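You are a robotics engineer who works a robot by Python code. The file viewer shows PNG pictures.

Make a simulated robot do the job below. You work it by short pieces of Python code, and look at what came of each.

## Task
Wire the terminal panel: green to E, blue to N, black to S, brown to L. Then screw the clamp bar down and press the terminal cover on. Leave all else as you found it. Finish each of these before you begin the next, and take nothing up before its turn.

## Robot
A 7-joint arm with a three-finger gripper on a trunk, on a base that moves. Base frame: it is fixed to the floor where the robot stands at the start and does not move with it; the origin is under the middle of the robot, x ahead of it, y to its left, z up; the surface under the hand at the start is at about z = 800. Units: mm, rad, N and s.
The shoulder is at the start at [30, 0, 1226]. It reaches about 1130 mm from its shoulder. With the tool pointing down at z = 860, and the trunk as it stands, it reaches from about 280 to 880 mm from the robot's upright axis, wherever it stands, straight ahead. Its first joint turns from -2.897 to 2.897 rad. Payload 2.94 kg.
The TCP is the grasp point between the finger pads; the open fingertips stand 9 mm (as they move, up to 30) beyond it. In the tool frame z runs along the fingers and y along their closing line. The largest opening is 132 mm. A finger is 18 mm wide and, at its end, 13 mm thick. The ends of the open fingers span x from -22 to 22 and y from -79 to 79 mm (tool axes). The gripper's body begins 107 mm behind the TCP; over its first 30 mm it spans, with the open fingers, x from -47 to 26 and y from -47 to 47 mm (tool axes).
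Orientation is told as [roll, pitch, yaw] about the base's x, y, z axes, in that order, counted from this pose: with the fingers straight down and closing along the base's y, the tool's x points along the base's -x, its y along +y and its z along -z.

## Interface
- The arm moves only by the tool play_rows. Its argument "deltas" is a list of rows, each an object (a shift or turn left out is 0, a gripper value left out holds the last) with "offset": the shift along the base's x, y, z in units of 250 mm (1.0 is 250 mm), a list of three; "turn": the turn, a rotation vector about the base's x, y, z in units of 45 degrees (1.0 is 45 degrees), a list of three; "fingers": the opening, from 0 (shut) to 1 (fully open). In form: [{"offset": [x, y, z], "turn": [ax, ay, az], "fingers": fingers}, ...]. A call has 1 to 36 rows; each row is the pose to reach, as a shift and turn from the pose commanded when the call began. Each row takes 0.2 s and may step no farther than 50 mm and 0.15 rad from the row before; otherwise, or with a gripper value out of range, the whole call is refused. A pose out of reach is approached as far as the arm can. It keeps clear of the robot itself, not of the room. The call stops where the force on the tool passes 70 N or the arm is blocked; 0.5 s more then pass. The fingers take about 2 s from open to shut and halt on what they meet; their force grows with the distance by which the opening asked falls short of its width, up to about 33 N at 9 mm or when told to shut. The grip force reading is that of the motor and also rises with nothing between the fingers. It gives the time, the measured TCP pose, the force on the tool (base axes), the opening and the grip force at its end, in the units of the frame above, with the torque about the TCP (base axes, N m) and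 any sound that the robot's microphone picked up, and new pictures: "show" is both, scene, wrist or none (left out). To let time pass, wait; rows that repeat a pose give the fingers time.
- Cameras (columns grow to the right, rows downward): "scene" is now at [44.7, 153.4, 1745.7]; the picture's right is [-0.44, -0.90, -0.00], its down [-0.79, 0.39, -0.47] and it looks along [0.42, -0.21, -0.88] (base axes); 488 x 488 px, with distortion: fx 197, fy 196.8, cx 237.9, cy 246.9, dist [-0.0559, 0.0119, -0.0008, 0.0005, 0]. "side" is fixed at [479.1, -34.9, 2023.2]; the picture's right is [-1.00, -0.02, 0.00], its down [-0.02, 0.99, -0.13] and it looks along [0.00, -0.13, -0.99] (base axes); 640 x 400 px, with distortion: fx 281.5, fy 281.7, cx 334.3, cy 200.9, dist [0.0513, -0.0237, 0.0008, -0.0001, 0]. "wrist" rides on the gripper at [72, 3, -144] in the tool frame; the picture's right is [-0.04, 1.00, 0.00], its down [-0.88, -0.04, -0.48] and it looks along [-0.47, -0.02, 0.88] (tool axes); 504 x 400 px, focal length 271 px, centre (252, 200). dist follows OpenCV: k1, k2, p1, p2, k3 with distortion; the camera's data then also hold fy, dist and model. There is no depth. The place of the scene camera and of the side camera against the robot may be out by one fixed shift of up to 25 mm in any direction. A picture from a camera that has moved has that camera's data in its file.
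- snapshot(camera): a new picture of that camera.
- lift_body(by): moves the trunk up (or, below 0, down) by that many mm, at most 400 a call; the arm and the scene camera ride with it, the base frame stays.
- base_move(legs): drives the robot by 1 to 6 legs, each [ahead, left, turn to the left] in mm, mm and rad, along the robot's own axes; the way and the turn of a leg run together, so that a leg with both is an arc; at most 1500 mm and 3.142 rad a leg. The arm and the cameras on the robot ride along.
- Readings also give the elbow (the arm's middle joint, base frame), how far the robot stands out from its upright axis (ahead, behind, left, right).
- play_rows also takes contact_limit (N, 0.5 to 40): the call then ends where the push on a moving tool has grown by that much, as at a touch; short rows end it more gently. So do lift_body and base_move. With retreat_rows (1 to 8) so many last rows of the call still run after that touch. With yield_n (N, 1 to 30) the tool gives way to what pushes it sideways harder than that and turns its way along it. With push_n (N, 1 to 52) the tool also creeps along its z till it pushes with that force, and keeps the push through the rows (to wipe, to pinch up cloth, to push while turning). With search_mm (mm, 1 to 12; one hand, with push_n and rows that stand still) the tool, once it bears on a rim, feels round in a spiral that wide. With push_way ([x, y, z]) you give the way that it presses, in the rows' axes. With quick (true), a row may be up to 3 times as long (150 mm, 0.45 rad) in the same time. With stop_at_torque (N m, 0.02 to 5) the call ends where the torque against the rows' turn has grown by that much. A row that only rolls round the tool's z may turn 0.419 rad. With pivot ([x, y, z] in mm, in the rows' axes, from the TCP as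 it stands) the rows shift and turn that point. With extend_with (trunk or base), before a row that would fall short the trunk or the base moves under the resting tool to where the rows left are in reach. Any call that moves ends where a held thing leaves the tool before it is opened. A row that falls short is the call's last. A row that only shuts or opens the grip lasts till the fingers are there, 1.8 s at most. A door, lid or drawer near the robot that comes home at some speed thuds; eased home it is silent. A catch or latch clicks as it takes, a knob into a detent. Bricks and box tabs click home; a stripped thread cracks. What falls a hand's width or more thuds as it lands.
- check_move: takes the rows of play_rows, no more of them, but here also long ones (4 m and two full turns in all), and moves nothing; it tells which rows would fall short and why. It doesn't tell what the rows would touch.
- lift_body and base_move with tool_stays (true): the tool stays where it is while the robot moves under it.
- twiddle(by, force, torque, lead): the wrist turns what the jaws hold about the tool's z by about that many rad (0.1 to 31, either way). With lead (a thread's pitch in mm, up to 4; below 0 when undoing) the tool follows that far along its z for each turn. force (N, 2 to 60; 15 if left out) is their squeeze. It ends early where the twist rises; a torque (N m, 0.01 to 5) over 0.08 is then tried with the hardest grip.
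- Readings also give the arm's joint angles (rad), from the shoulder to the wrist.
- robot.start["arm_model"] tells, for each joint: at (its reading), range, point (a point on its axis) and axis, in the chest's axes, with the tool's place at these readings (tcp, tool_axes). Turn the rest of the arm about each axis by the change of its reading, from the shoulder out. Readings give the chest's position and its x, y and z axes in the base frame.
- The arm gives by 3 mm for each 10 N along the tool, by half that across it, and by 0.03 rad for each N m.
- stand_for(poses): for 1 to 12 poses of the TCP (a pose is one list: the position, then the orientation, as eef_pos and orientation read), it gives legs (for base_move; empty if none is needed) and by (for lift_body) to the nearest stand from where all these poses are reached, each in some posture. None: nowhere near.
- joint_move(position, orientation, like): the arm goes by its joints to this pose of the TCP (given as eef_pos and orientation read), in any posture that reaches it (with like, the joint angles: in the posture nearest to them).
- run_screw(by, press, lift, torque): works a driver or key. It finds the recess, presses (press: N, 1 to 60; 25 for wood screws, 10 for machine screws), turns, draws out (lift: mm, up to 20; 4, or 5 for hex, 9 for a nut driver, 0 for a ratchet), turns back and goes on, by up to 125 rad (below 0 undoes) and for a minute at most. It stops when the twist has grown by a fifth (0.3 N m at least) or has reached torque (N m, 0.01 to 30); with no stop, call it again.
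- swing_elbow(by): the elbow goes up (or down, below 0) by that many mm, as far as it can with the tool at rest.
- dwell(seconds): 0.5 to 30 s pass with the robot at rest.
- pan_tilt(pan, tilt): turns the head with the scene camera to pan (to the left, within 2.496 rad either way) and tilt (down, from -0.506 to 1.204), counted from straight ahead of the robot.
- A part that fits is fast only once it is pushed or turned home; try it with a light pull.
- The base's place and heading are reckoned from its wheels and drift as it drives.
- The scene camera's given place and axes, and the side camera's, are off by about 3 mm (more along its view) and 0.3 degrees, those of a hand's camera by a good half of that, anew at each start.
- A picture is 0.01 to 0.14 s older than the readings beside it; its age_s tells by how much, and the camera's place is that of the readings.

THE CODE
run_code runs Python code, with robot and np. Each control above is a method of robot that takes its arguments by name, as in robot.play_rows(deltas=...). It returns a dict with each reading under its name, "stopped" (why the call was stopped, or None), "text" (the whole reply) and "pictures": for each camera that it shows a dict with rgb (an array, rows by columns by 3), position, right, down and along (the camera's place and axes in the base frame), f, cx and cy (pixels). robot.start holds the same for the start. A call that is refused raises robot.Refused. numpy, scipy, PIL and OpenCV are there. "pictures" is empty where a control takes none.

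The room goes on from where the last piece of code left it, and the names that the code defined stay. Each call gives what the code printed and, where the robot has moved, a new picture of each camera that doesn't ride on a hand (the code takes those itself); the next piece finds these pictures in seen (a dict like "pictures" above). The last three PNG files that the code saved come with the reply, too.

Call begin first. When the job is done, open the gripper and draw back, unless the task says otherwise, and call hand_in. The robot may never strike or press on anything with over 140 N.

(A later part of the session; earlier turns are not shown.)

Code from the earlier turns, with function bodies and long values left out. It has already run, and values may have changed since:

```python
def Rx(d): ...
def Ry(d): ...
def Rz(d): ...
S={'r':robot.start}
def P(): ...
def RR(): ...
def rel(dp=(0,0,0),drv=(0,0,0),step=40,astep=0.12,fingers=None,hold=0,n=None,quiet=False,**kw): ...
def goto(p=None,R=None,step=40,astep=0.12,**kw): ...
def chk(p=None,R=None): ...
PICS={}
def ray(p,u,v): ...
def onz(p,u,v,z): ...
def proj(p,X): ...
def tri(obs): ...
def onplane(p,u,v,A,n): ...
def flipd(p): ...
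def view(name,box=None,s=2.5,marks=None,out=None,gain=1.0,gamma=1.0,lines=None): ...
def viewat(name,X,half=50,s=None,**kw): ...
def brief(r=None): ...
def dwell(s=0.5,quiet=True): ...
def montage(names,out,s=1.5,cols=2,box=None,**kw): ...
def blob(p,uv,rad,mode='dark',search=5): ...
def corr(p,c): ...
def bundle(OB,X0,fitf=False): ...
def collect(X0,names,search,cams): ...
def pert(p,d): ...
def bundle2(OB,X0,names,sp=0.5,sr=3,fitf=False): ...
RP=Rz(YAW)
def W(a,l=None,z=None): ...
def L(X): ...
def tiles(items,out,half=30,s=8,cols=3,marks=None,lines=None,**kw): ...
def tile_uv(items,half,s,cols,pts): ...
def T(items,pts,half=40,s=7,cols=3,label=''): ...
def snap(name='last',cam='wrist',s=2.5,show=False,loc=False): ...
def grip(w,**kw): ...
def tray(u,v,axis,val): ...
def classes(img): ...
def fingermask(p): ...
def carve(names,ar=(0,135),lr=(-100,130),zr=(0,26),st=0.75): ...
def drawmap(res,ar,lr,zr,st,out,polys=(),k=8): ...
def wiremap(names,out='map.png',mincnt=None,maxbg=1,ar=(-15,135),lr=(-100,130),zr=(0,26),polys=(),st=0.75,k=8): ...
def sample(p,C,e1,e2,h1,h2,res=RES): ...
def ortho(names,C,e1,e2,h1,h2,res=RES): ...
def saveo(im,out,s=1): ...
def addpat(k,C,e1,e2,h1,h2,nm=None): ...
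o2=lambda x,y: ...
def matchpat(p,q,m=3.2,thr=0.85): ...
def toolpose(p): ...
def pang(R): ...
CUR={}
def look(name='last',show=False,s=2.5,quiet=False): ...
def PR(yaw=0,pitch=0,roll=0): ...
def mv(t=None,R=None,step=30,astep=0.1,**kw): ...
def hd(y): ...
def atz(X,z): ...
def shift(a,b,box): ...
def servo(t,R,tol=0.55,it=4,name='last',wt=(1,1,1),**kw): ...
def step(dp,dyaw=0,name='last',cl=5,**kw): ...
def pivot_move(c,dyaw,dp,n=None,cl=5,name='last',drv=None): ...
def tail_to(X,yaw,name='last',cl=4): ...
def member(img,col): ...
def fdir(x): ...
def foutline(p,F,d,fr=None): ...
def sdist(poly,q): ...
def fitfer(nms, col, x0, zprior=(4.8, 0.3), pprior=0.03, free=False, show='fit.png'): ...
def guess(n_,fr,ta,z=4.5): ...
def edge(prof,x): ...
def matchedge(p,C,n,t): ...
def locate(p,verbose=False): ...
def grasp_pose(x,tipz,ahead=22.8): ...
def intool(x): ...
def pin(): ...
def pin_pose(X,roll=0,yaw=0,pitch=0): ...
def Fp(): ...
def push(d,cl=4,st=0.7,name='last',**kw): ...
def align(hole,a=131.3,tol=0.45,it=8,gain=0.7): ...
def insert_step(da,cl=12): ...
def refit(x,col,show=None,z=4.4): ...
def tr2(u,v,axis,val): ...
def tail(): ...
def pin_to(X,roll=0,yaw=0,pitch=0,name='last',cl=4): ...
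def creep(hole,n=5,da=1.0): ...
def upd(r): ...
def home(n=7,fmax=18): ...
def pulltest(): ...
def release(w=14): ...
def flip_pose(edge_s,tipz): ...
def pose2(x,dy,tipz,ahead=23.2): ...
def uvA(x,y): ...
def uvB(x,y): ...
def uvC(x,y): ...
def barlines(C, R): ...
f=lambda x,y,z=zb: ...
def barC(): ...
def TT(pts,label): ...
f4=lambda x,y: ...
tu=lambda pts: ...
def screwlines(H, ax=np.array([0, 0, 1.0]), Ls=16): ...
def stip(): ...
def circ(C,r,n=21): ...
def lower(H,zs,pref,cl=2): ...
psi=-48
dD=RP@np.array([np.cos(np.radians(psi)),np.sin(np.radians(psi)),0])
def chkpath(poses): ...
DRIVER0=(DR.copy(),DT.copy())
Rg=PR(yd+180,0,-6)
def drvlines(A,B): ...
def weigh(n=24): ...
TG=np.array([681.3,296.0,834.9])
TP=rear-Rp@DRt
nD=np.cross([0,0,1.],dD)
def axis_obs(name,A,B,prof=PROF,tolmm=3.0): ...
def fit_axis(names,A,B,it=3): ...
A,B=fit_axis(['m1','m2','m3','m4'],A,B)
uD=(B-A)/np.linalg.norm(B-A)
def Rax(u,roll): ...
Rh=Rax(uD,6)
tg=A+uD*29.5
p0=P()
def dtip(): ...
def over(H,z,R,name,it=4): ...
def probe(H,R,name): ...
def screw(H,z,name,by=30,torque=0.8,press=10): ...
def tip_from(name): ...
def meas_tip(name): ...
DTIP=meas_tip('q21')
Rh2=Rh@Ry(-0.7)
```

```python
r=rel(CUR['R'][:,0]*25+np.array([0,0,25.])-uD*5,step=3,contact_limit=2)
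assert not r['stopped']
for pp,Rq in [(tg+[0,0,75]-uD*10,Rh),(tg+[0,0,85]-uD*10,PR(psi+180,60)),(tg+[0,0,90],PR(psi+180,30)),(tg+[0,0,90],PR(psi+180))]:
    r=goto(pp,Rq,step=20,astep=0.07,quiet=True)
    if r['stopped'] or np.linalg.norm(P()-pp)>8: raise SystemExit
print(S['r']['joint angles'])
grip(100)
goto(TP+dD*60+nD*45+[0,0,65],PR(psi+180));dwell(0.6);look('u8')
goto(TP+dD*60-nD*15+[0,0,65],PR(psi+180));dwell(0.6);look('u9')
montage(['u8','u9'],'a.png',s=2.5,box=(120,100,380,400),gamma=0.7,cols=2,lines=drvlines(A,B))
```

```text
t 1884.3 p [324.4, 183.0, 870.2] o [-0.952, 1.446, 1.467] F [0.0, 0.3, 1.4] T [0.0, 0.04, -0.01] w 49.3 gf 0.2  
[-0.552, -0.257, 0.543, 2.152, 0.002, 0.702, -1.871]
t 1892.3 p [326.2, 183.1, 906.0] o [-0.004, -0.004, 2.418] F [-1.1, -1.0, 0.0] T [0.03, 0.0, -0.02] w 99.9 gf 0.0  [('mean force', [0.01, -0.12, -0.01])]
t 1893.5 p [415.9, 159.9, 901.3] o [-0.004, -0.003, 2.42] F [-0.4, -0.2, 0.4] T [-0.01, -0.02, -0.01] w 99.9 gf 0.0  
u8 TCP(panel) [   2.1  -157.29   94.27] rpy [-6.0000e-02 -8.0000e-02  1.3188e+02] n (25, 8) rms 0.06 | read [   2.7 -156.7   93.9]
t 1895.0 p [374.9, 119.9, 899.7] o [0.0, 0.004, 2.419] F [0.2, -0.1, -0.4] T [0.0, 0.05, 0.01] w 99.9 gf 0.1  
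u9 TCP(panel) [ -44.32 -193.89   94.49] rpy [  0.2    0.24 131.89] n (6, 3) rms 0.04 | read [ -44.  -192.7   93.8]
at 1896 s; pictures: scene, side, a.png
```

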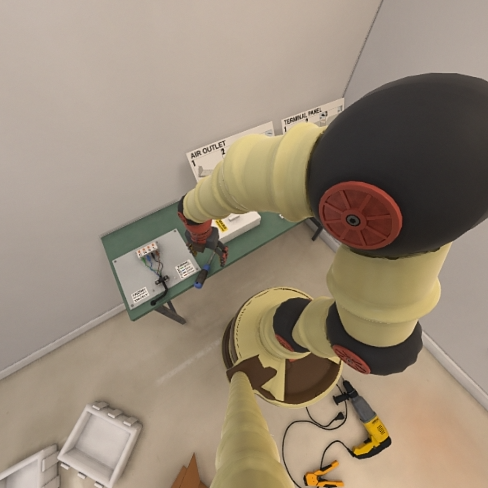

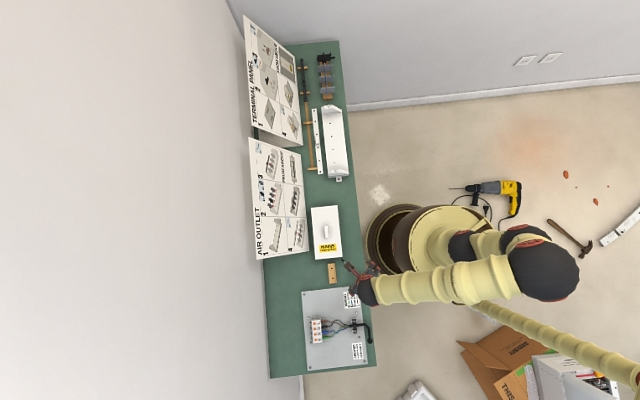

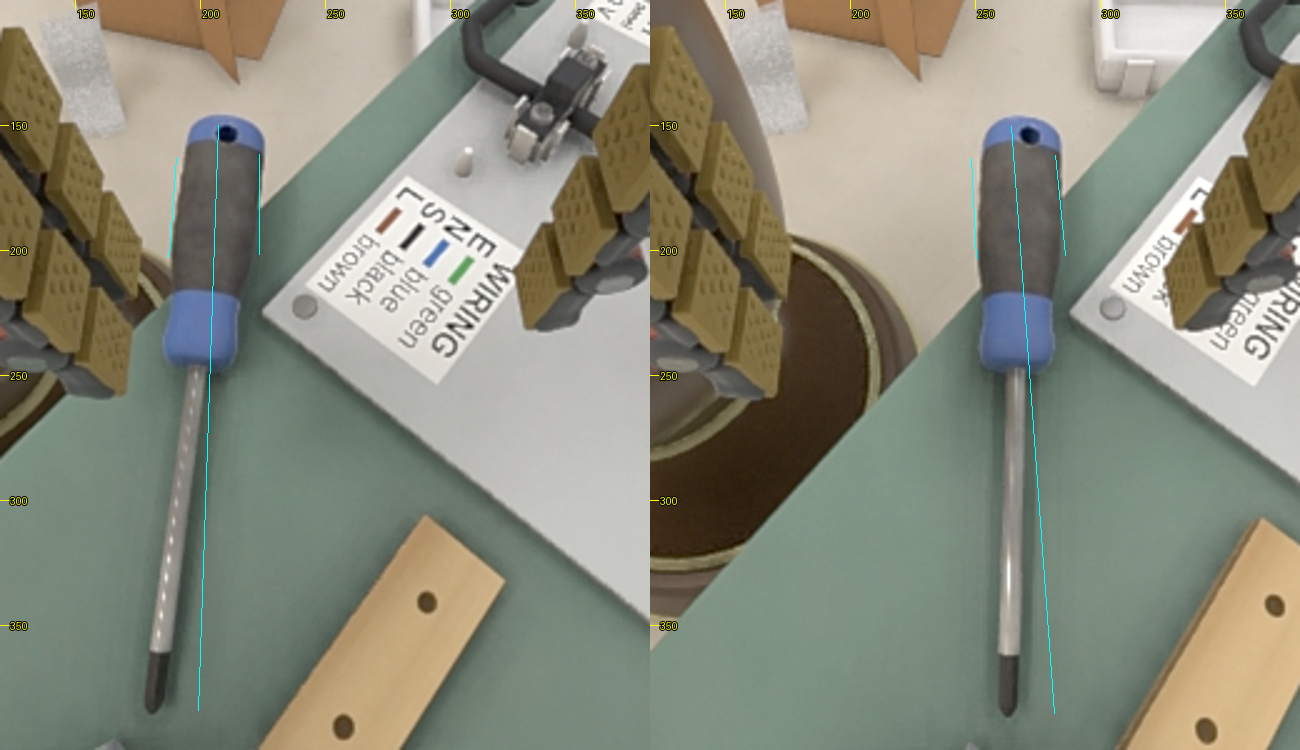

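```python
B2=(onz(PICS['u8'],120+153/2.5,100+713/2.5,806.2)+onz(PICS['u9'],120+(1008-650)/2.5,100+717/2.5,806.2))/2
A2=A+nD*4.5;A2=B2+(A2-B2)/np.linalg.norm(A2-B2)*204.7
A2,B2=fit_axis(['u8','u9'],A2,B2)
u2=(B2-A2)/np.linalg.norm(B2-A2);y2=np.degrees(np.arctan2(u2[1],u2[0]))-6.77;print(A2.round(1),B2.round(1),y2,np.degrees(np.arcsin(u2[2])))
G2=A2+u2*48;print(G2)
Rg2=PR(y2+180,0,-6)
grip(50)
goto(G2-Rg2[:,2]*60,Rg2,step=20);dwell(0.6);look('u10')
r=servo(G2-Rg2[:,2]*19.5,Rg2,tol=0.8,it=2,name='u11',step=3,contact_limit=2)
view('u11',(150,120,360,400),3.5,out='a.png',gamma=0.7,lines=drvlines(A2,B2))
```

```text
26 rms 0.12 [(18, 16.1), (25, 16.1), (32, 16.0), (40, 16.0), (50, 15.8), (86, 12.5), (93, 13.3), (115, 3.3), (130, 3.2), (145, 3.1), (160, 3.0), (175, 3.2), (185, 3.3)]
[309.4 205.5 819. ] [450.4  57.7 805.5] -53.1145117287255 -3.7996599679939487
[342.48161477 170.85100469 815.85206517]
t 1896.7 p [375.3, 119.9, 899.5] o [0.006, 0.003, 2.42] F [-0.4, -0.3, -0.1] T [0.01, 0.0, 0.01] w 50.1 gf 0.1  [('mean force', [-0.16, -0.03, 0.11])]
t 1897.9 p [334.5, 168.7, 877.2] o [-0.105, 0.005, 2.333] F [-0.2, -0.4, -0.5] T [-0.02, 0.02, 0.03] w 50.1 gf 0.1  
u10 TCP(panel) [ -77.25 -141.11   71.02] rpy [ -5.97   0.19 126.85] n (32, 0) rms 0.05 | read [ -77.  -140.9   70.8]
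servo 2 TCP [ -71.46 -139.44   28.81] err [ 0.12 -0.04 -0.33] rpy [ -5.97   0.16 126.87] n (30, 0) F [0.06, 0.15, -0.05]
at 1904 s; pictures: scene, side, a.png
```

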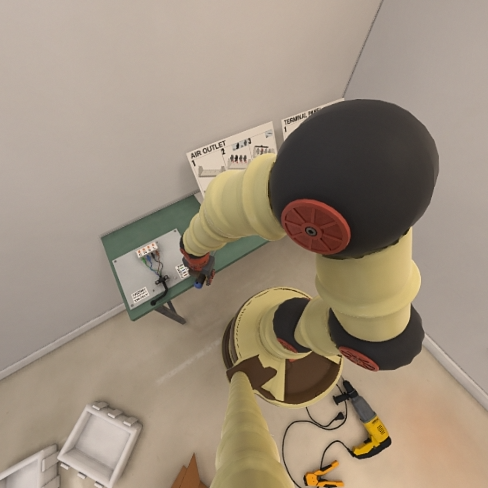

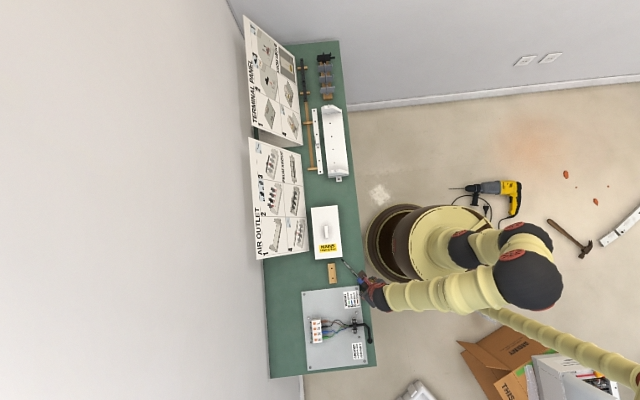

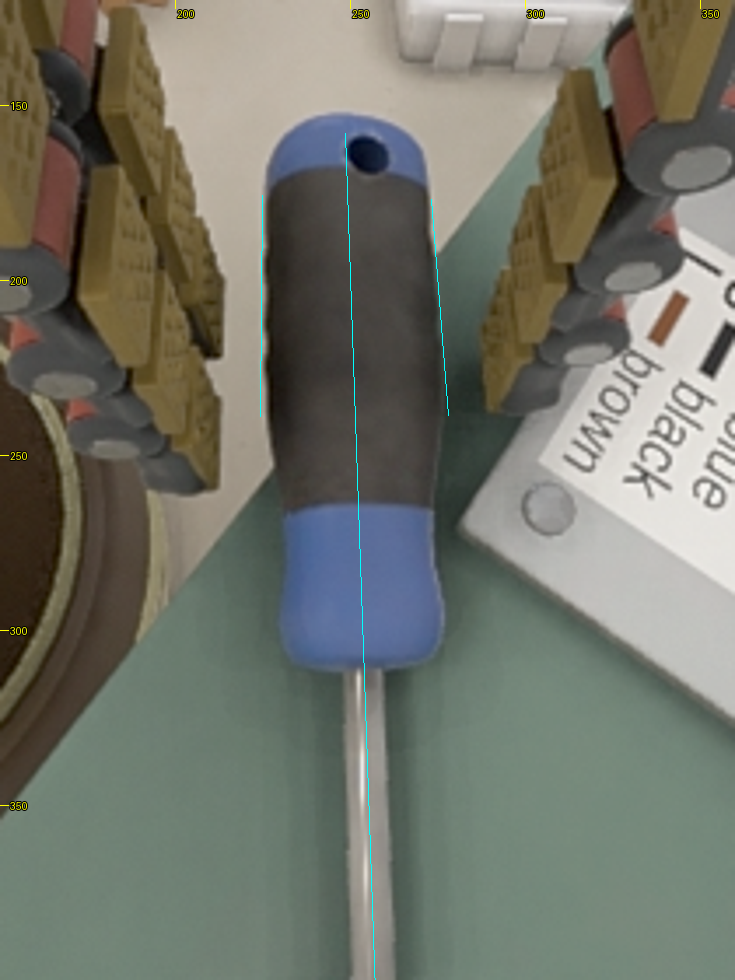

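```python
grip(38);grip(26);dwell(0.5,False)
assert S['r']['grip_width']>30
rel([0,0,20],step=4,contact_limit=6)
rel([0,0,65],step=12);dwell(0.5,False);look('u12',quiet=True)
goto([520,270,918],Rg,step=25,astep=0.08)
goto([665,296,910],Rg,step=25)
goto(TG+[0,0,20],Rg,step=5,contact_limit=3);dwell(0.6,False);look('u13')
view('u13',(100,120,400,400),3.5,out='a.png',gamma=0.7,lines=drvlines(*DRIVER0))
```

```text
t 1904.6 p [341.7, 170.5, 835.2] o [-0.111, 0.001, 2.332] F [0.7, -0.2, 0.2] T [-0.01, 0.0, 0.0] w 38.0 gf 0.0  [('mean force', [0.08, -0.2, -0.27])]
t 1905.8 p [342.1, 170.7, 835.8] o [-0.11, 0.002, 2.333] F [0.6, -0.5, 1.1] T [-0.03, 0.0, 0.0] w 33.7 gf 22.4  [('mean force', [0.23, -0.06, 0.2])]
t 1906.3 p [342.1, 170.8, 835.8] o [-0.11, 0.002, 2.333] F [0.5, -1.1, 1.4] T [0.01, -0.03, 0.03] w 33.7 gf 21.9  [('mean force', [0.98, -0.63, 1.29])]
t 1907.8 p [342.1, 169.5, 855.3] o [-0.106, -0.002, 2.332] F [-0.3, -0.8, -0.8] T [0.05, 0.03, 0.01] w 33.7 gf 23.1  
t 1909.5 p [340.7, 167.8, 920.3] o [-0.106, -0.002, 2.332] F [0.8, 0.3, -0.4] T [0.02, 0.03, -0.01] w 33.7 gf 22.0  
t 1910.0 p [340.6, 167.9, 920.1] o [-0.106, -0.002, 2.332] F [1.5, -0.2, -1.3] T [0.05, 0.06, 0.0] w 33.7 gf 22.1  [('mean force', [0.07, 0.35, -0.63])]
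t 1912.2 p [522.5, 271.6, 917.5] o [-0.105, -0.002, 1.667] F [-0.7, -0.4, -1.8] T [0.09, 0.0, 0.01] w 33.7 gf 22.7  
t 1914.0 p [663.5, 294.5, 910.5] o [-0.109, 0.005, 1.66] F [0.3, -0.5, -0.5] T [0.02, 0.0, -0.01] w 33.7 gf 22.4  
t 1916.9 p [680.3, 296.5, 854.0] o [-0.101, 0.001, 1.66] F [-0.7, 0.9, -0.8] T [0.03, -0.01, -0.01] w 33.7 gf 22.3  
t 1917.5 p [680.1, 296.4, 854.0] o [-0.1, 0.001, 1.66] F [-0.2, -1.0, -1.6] T [0.03, 0.01, 0.01] w 33.7 gf 21.9  [('mean force', [0.04, 0.34, -0.9])]
u13 TCP(panel) [279.11 -52.55  48.95] rpy [-6.18  0.1  88.42] n (8, 0) rms 0.86 | read [280.1 -53.3  47.9]
at 1917 s; pictures: scene, side, a.png
```

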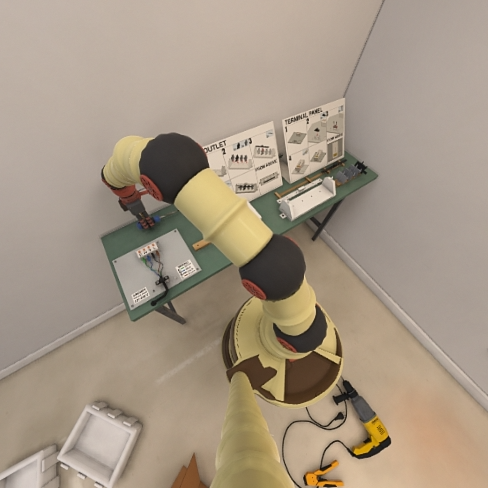

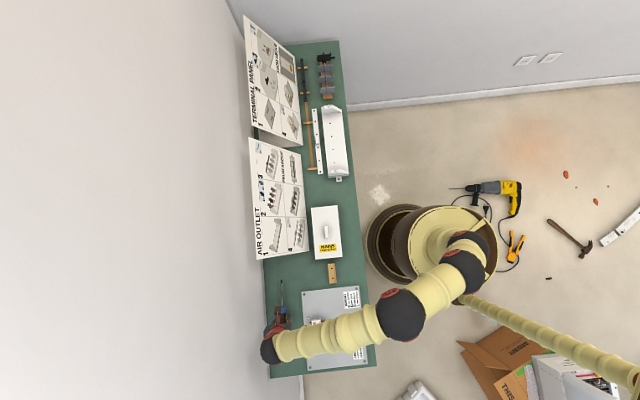

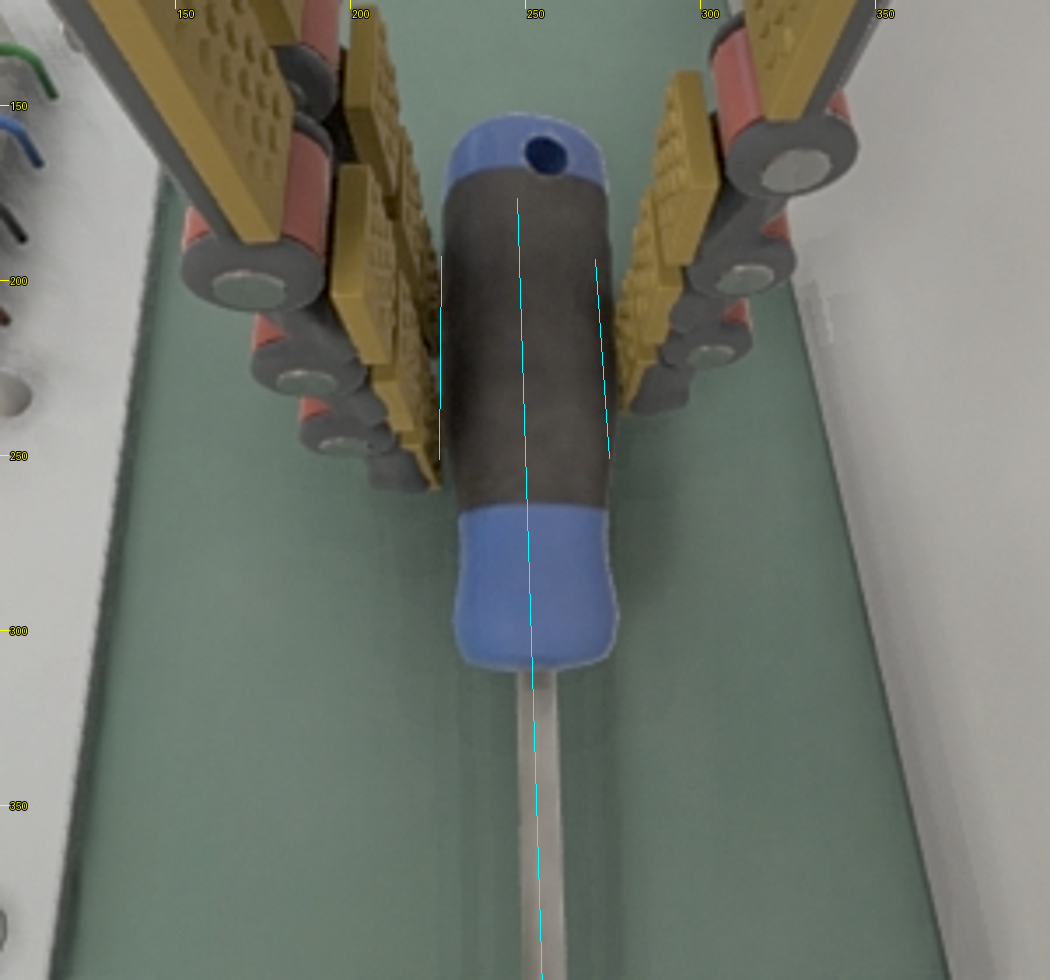

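```python
goto(TG+[0.5,0,4],Rg,step=3,contact_limit=3)
r=rel([0,0,-8],step=0.7,contact_limit=2);dwell(0.6,False)
assert abs(P()[2]-TG[2])<3
upd(robot.play_rows(deltas=[{'fingers':w/132.2} for w in (29,31,33,35,37,40,44,48)]));brief();dwell(1.5)
rel(-Rg[:,2]*55,step=5,contact_limit=3);dwell(0.6);look('u14')
view('u14',(100,120,400,400),3,out='a.png',gamma=0.7,lines=drvlines(*DRIVER0))
goto([560,300,915],PR(30),step=30)
grip(90)
goto(W(-45,0,62),PR(0),step=30);dwell(0.6);look('w1')
goto(W(55,0,62),PR(0));dwell(0.6);look('w2')
it3=[(n,W(0,0,22)) for n in ('w1','w2','g3','g4')]
tiles(it3,'b.png',half=50,s=7,cols=2,gamma=0.7)
```

```text
t 1919.2 p [683.5, 296.2, 839.7] o [-0.11, -0.003, 1.66] F [-0.5, 0.3, -1.6] T [0.04, 0.01, 0.02] w 33.7 gf 22.0  
t 1921.6 p [684.0, 297.4, 834.8] o [-0.11, -0.003, 1.66] F [-0.3, 1.3, 0.3] T [0.02, 0.0, 0.0] w 33.7 gf 21.3 STOP stopped in row 10: the force on the tool changed by as much as was asked; the commanded pose now lies on the row's line, as far along as the tool got [('stopped in row 10', "the force on the tool changed by as much as was asked; the commanded pose now lies on the row's line, as far along as the tool got")]
t 1922.2 p [684.0, 297.3, 834.7] o [-0.11, -0.001, 1.66] F [-0.1, 0.6, 0.2] T [0.0, -0.03, 0.03] w 33.7 gf 21.8  [('mean force', [0.16, 0.59, 0.31])]
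t 1925.1 p [684.2, 297.3, 834.7] o [-0.106, -0.002, 1.657] F [-0.1, -0.1, -0.4] T [0.04, 0.02, 0.0] w 48.0 gf 0.0  [('mean force', [0.18, 0.16, -0.02])]
t 1929.2 p [677.0, 296.9, 890.0] o [-0.106, -0.002, 1.657] F [-0.5, -0.5, 0.6] T [0.0, -0.03, 0.0] w 48.0 gf 0.1  
u14 TCP(panel) [277.57 -53.53  83.06] rpy [-6.16 -0.16 88.23] n (8, 4) rms 0.73 | read [277.2 -52.5  83.5]
t 1932.1 p [561.7, 299.2, 915.5] o [-0.005, -0.002, 0.641] F [-0.8, -1.0, 0.4] T [-0.01, 0.0, -0.02] w 48.0 gf 0.1  
t 1933.2 p [561.9, 299.5, 915.4] o [-0.004, 0.004, 0.64] F [-0.5, -0.1, 0.2] T [0.02, 0.02, -0.01] w 89.5 gf 0.2  [('mean force', [0.41, -0.03, 0.2])]
t 1935.3 p [351.1, 311.0, 868.2] o [-0.001, -0.007, 0.121] F [0.3, 0.2, 0.5] T [-0.05, -0.03, -0.01] w 89.5 gf 0.0  
w1 TCP(panel) [-44.05   1.09  61.83] rpy [-0.15 -0.05  0.16] n (5, 4) rms 0.06 | read [-43.4   1.   60.9]
t 1937.0 p [446.3, 322.5, 870.2] o [0.001, 0.0, 0.117] F [0.0, -1.1, 0.1] T [-0.01, 0.0, -0.02] w 89.5 gf 0.0  
w2 TCP(panel) [50.99 -1.16 63.24] rpy [-0.06 -0.03 -0.19] n (41, 27) rms 0.07 | read [51.2  0.3 63.6]
at 1938 s; pictures: scene, side, a.png, b.png
```

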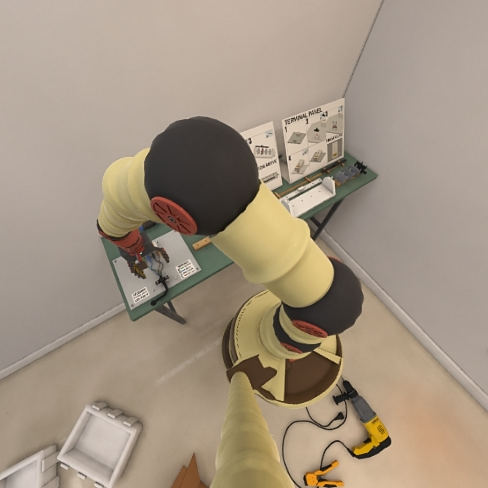

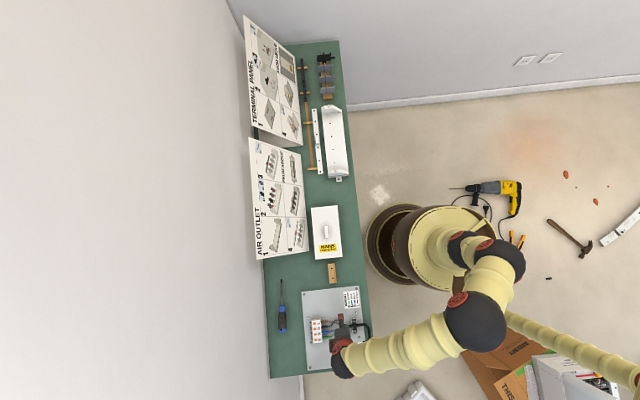

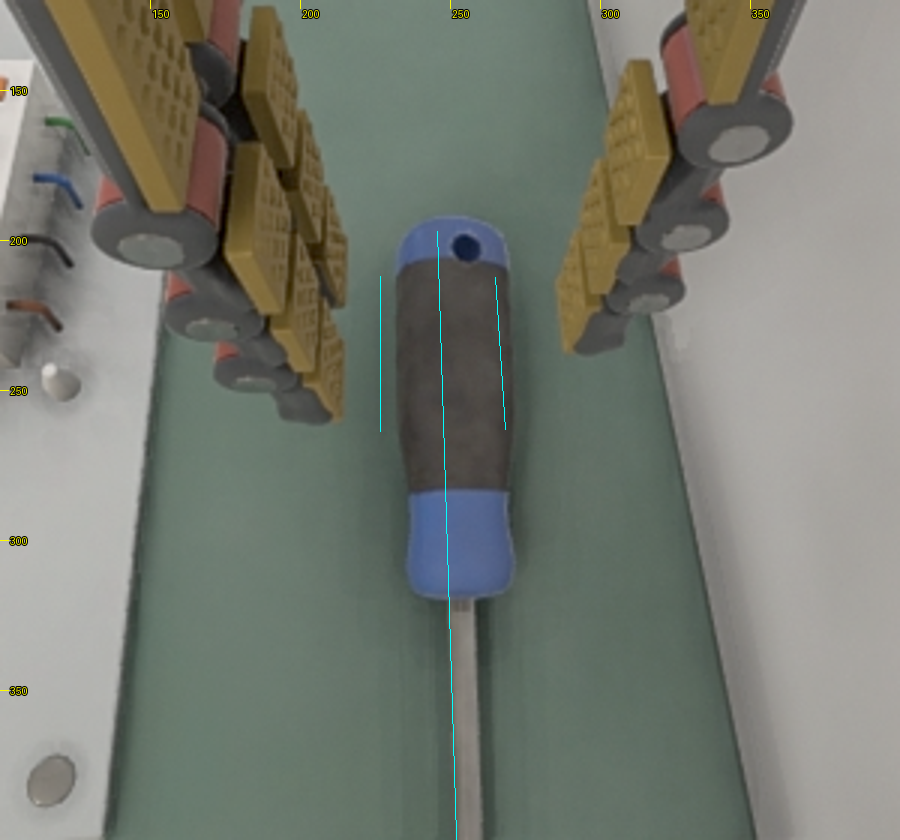

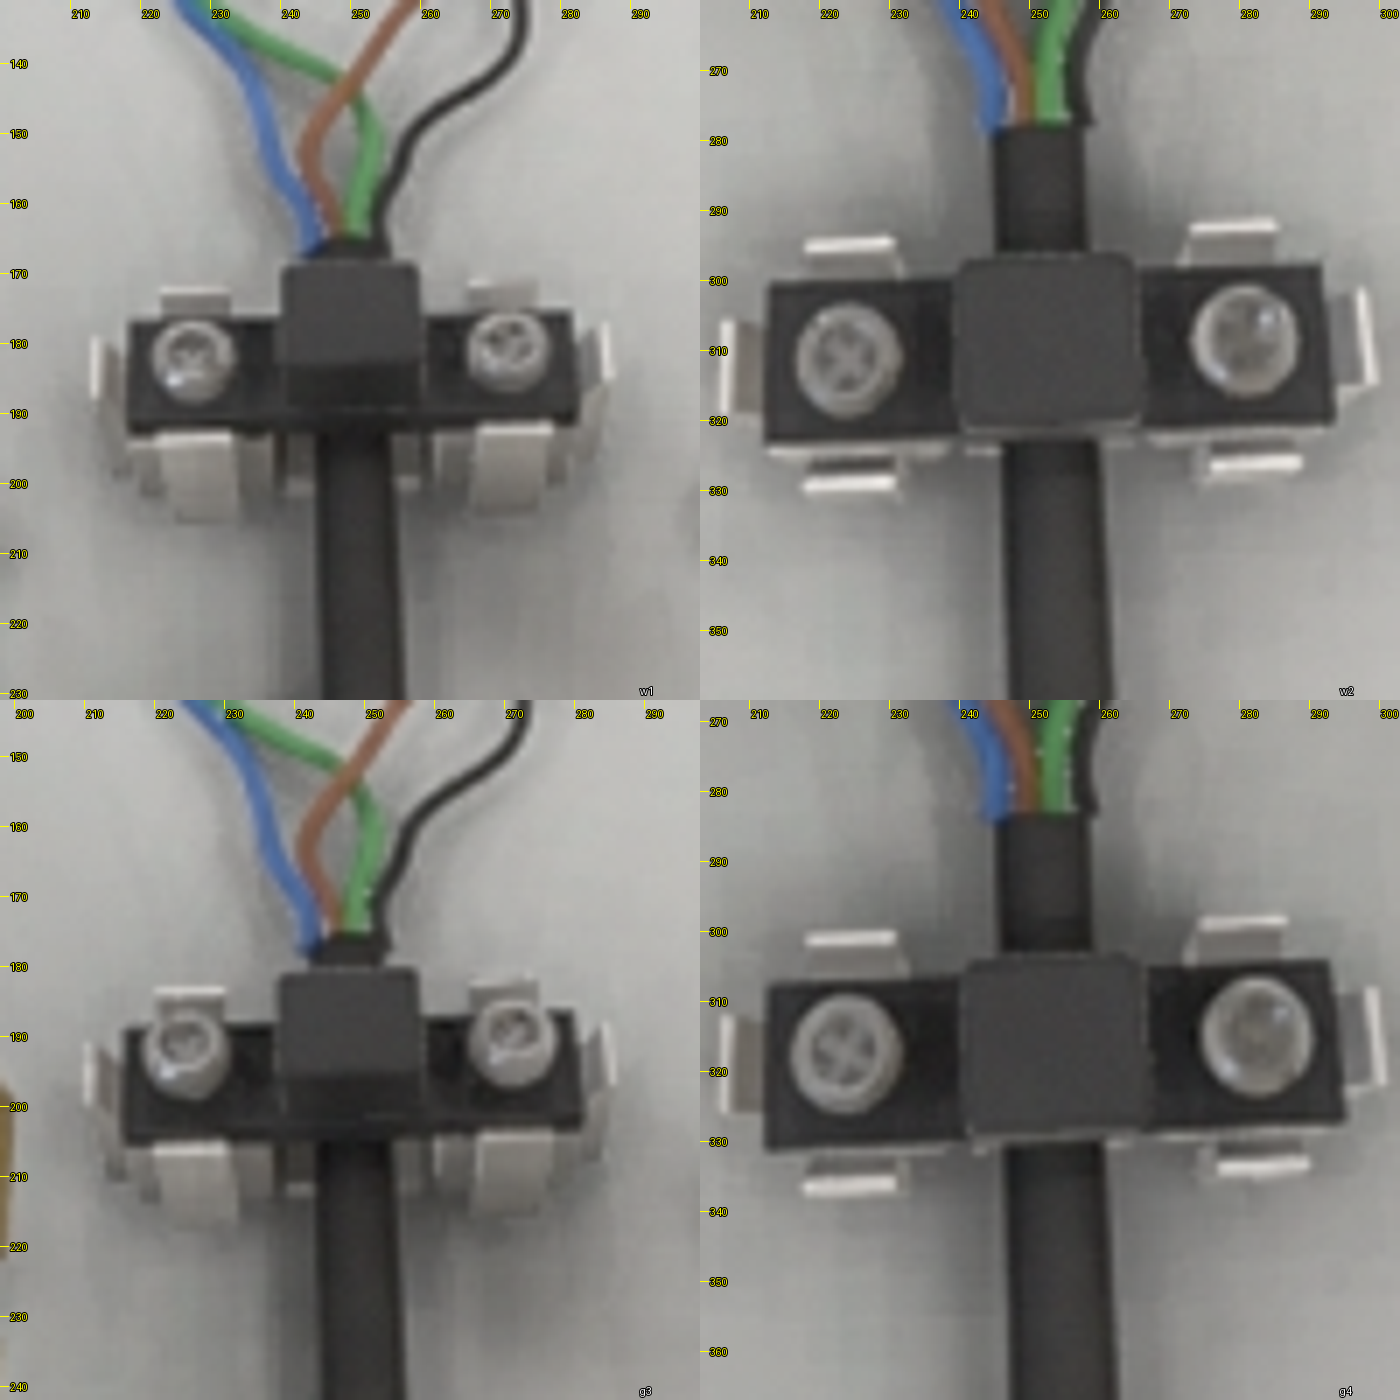

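```python
T(it3,[(193,361),(848,361)],half=50,s=7,cols=2,label='left head');T(it3,[(506,351),(1246,341)],half=50,s=7,cols=2,label='right head')
grip(132)
goto(W(135,0,75),PR(0));dwell(0.6);look('w3')
goto(W(215,0,75),PR(0));dwell(0.6);look('w4')
goto(W(75,0,75),PR(0));dwell(0.6);look('w5')
goto(W(-5,0,75),PR(0));dwell(0.6);look('w6')
itp=[('w3',W(175,48,10)),('w4',W(175,48,10)),('w3',W(175,-48,10)),('w4',W(175,-48,10)),('w6',W(-12,48,10)),('w5',W(-12,48,10)),('w6',W(-12,-48,10)),('w5',W(-12,-48,10))]
tiles(itp,'a.png',half=17,s=10,cols=4)
view('w5',s=2.5,out='b.png')
```

```text
left head [-0.  18.  20.7] [[0.0, 0.0], [-0.0, -0.0]]
right head [  0.  -17.8  20.6] [[0.3, -0.0], [-0.3, -0.0]]
t 1938.8 p [446.7, 322.6, 869.7] o [0.001, 0.0, 0.117] F [0.4, 0.3, 0.9] T [0.02, 0.01, 0.0] w 131.1 gf 0.0  [('mean force', [-0.08, 0.06, 0.1])]
t 1940.0 p [530.3, 330.7, 878.1] o [0.002, 0.0, 0.117] F [1.2, -0.4, 0.1] T [-0.02, -0.03, 0.0] w 131.1 gf 0.0  
w3 TCP(panel) [135.86  -1.92  72.01] rpy [-0.01  0.12 -0.28] n (8, 17) rms 0.20 | read [135.8  -1.6  71.5]
t 1942.1 p [610.4, 341.2, 884.9] o [0.002, -0.001, 0.117] F [0.4, 0.2, -0.5] T [-0.02, -0.02, 0.0] w 131.1 gf 0.0  
w4 TCP(panel) [215.79  -0.96  78.42] rpy [ 0.01 -0.17 -0.22] n (10, 15) rms 0.38 | read [216.1  -0.6  78.7]
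t 1944.0 p [467.3, 327.0, 882.0] o [0.001, -0.006, 0.117] F [-1.7, 0.2, 0.3] T [-0.03, 0.02, -0.05] w 131.1 gf 0.1  
w5 TCP(panel) [73.84  1.67 74.7 ] rpy [ 0.02 -0.01 -0.18] n (38, 19) rms 0.06 | read [74.5  2.5 75.9]
t 1946.1 p [388.5, 316.1, 878.5] o [0.001, 0.004, 0.124] F [1.0, -0.2, 0.2] T [-0.01, 0.02, 0.02] w 131.1 gf 0.1  
w6 TCP(panel) [-6.89  0.37 72.07] rpy [-0.06  0.19  0.23] n (32, 19) rms 0.08 | read [-7.1  0.6 72.5]
at 1947 s; pictures: scene, side, a.png, b.png
```

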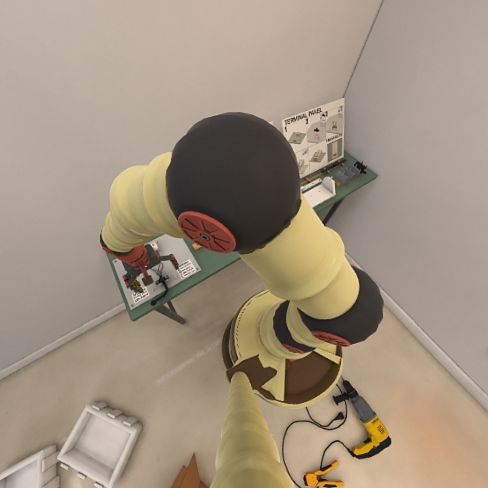

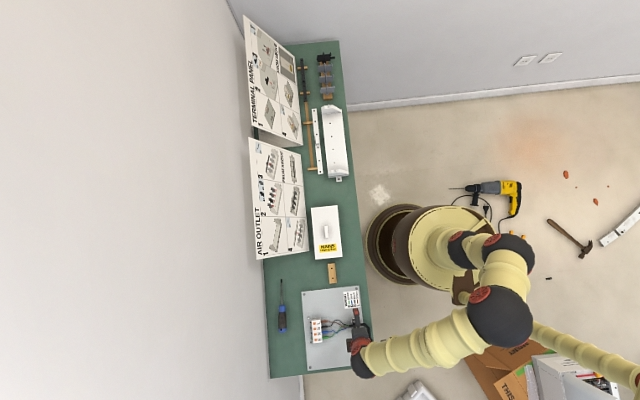

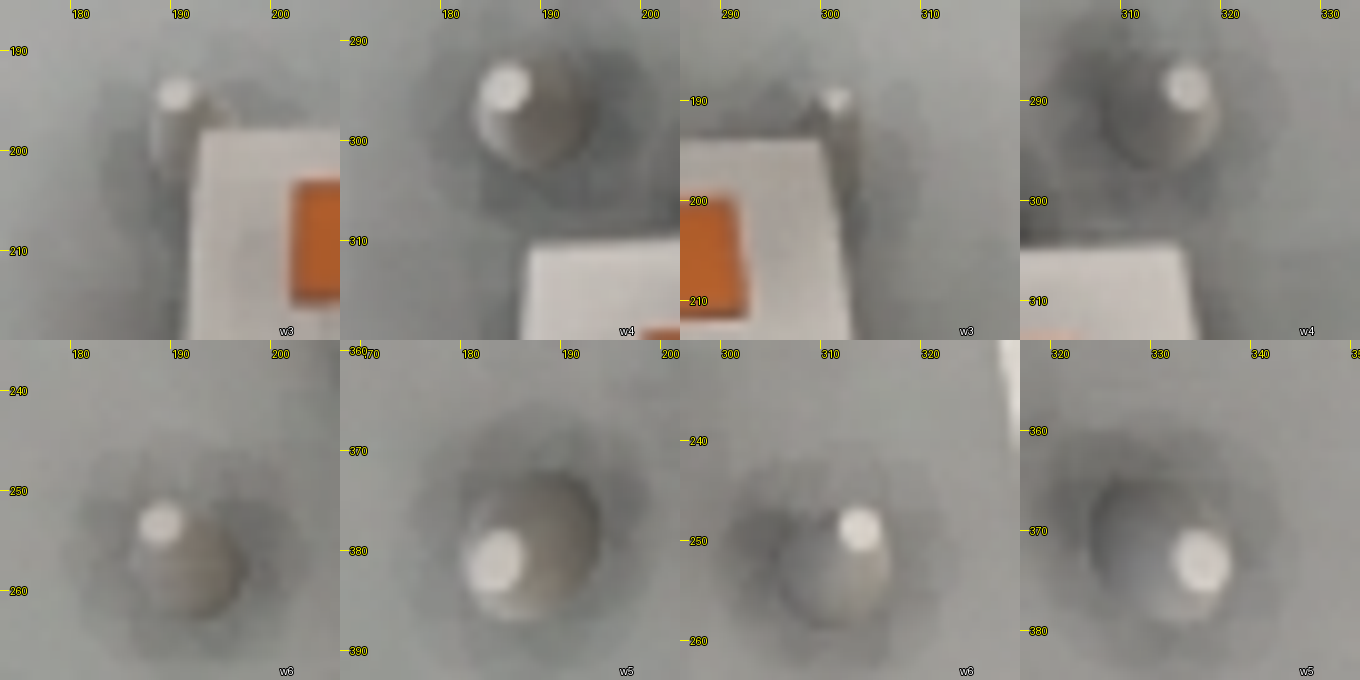

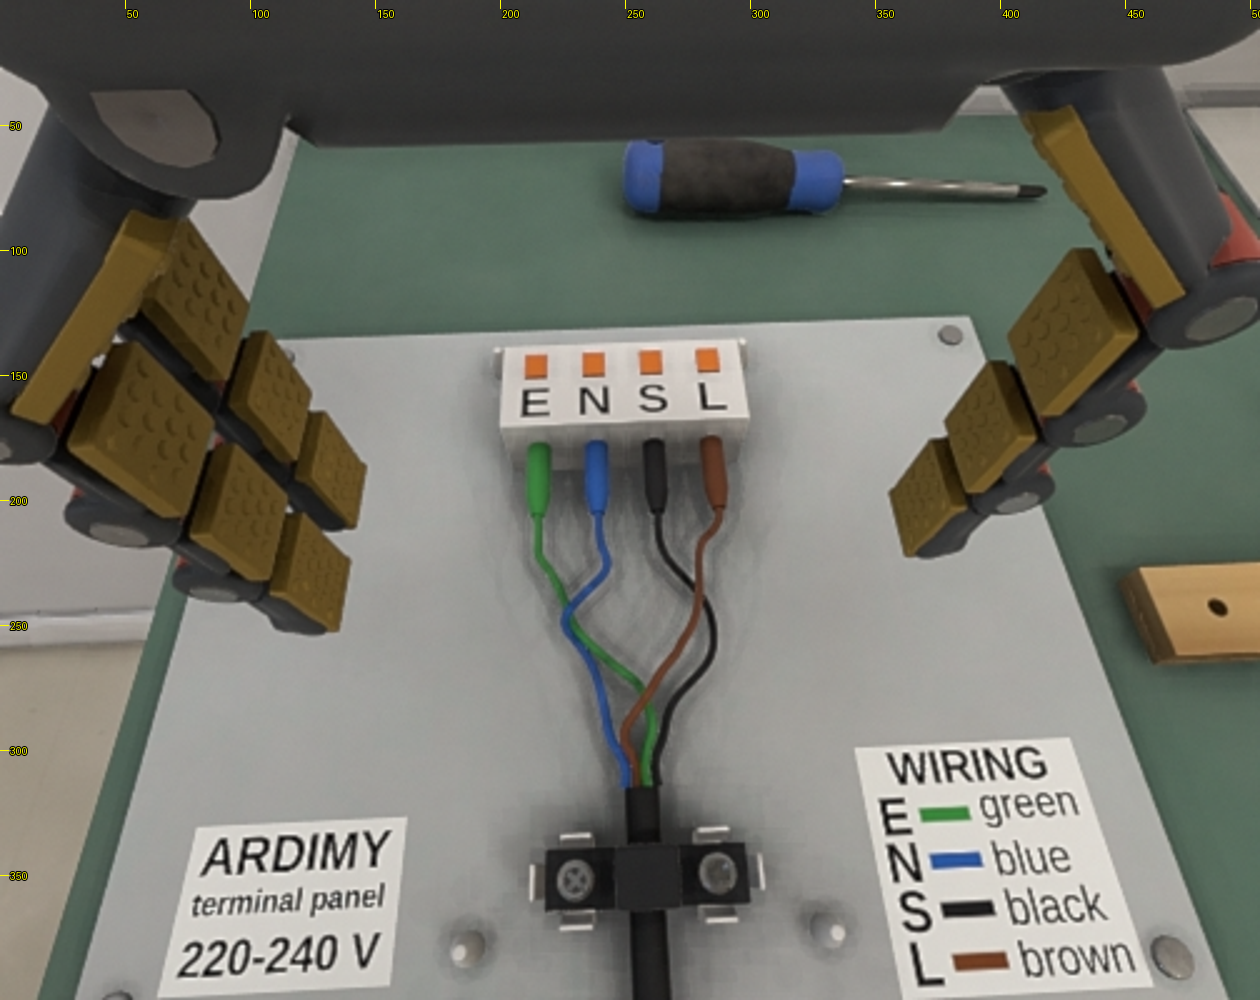

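```python
PINS=[]
for q in ([(176,95),(506,88)],[(836,100),(1187,88)],[(160,524),(497,561)],[(859,529),(1201,561)]):
    PINS.append(L(T(itp,q,half=17,s=10,cols=4,label='pin top')))
print(np.mean(PINS,0))
grip(110)
Rv=PR(-50,-40)
tgt=W(0,0,20)
pp=tgt-Rv[:,2]*35+[0,0,22]
chk(pp,Rv)
```

```text
pin top [179.9  47.4  14.2] [[-0.1, -0.0], [0.1, -0.0]]
pin top [179.7 -47.1  14.7] [[0.2, -0.0], [-0.3, 0.0]]
pin top [-14.4  47.6  13.4] [[0.0, -0.0], [-0.1, -0.0]]
pin top [-14.4 -47.6  13.5] [[0.0, -0.0], [-0.1, -0.0]]
[82.71104465  0.08609366 13.95      ]
t 1948.3 p [389.0, 316.5, 878.4] o [-0.001, 0.004, 0.124] F [0.7, -0.1, -0.1] T [0.0, 0.0, -0.02] w 109.1 gf 0.1  [('mean force', [0.1, -0.07, 0.06])]
every row is in reach
at 1948 s; pictures: scene, side
```

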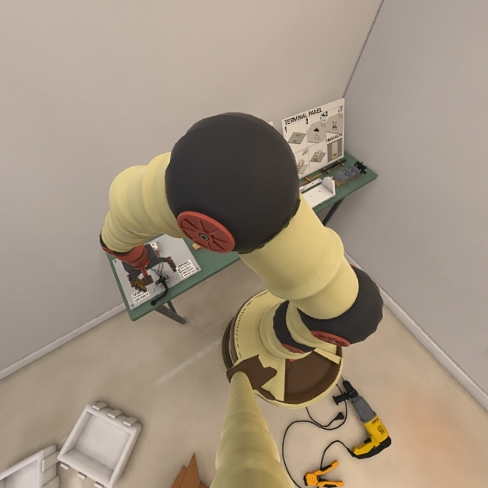

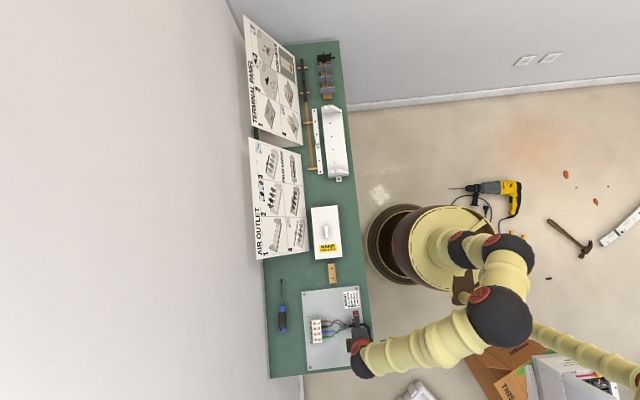

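```python
goto(pp+[0,0,15],Rv,astep=0.08,step=15)
goto(pp,Rv,step=4,contact_limit=3);dwell(0.6);look('w7');print(S['r']['joint angles'])
viewat('w7',W(0,0,20),(50,35),s=12,out='a.png',gamma=0.65)
viewat('w7',W(0,0,20),(50,35),s=12,out='b.png',gamma=0.65,lines=barlines(W(0,0,17.9),RP@Rz(90))[:2]+[circ(W(0,18,17.9),4.6),circ(W(0,-18,17.9),4.6)])
tiles([(n,W(0,-18,20)) for n in ('n1','n2','u1','u2')],'c.png',half=25,s=10,cols=2,gamma=0.7)
```

```text
t 1951.7 p [381.6, 328.3, 891.5] o [0.0, -0.698, -0.757] F [-0.1, 0.3, 0.0] T [-0.01, -0.01, -0.02] w 109.1 gf 0.2  
t 1953.0 p [377.9, 333.1, 875.8] o [0.0, -0.704, -0.756] F [0.1, 0.1, 0.4] T [-0.03, 0.0, 0.03] w 109.1 gf 0.0  
w7 TCP(panel) [-16.24  18.23  68.84] rpy [  0.08 -40.19 -50.17] n (13, 11) rms 0.05 | read [-15.4  18.7  69.7]
[-1.115, 0.089, 0.749, 1.651, -0.789, 1.052, 2.417]
w7 box (201, 221, 301, 291) s 12
w7 box (201, 221, 301, 291) s 12
at 1954 s; pictures: scene, side, a.png, b.png, c.png
```

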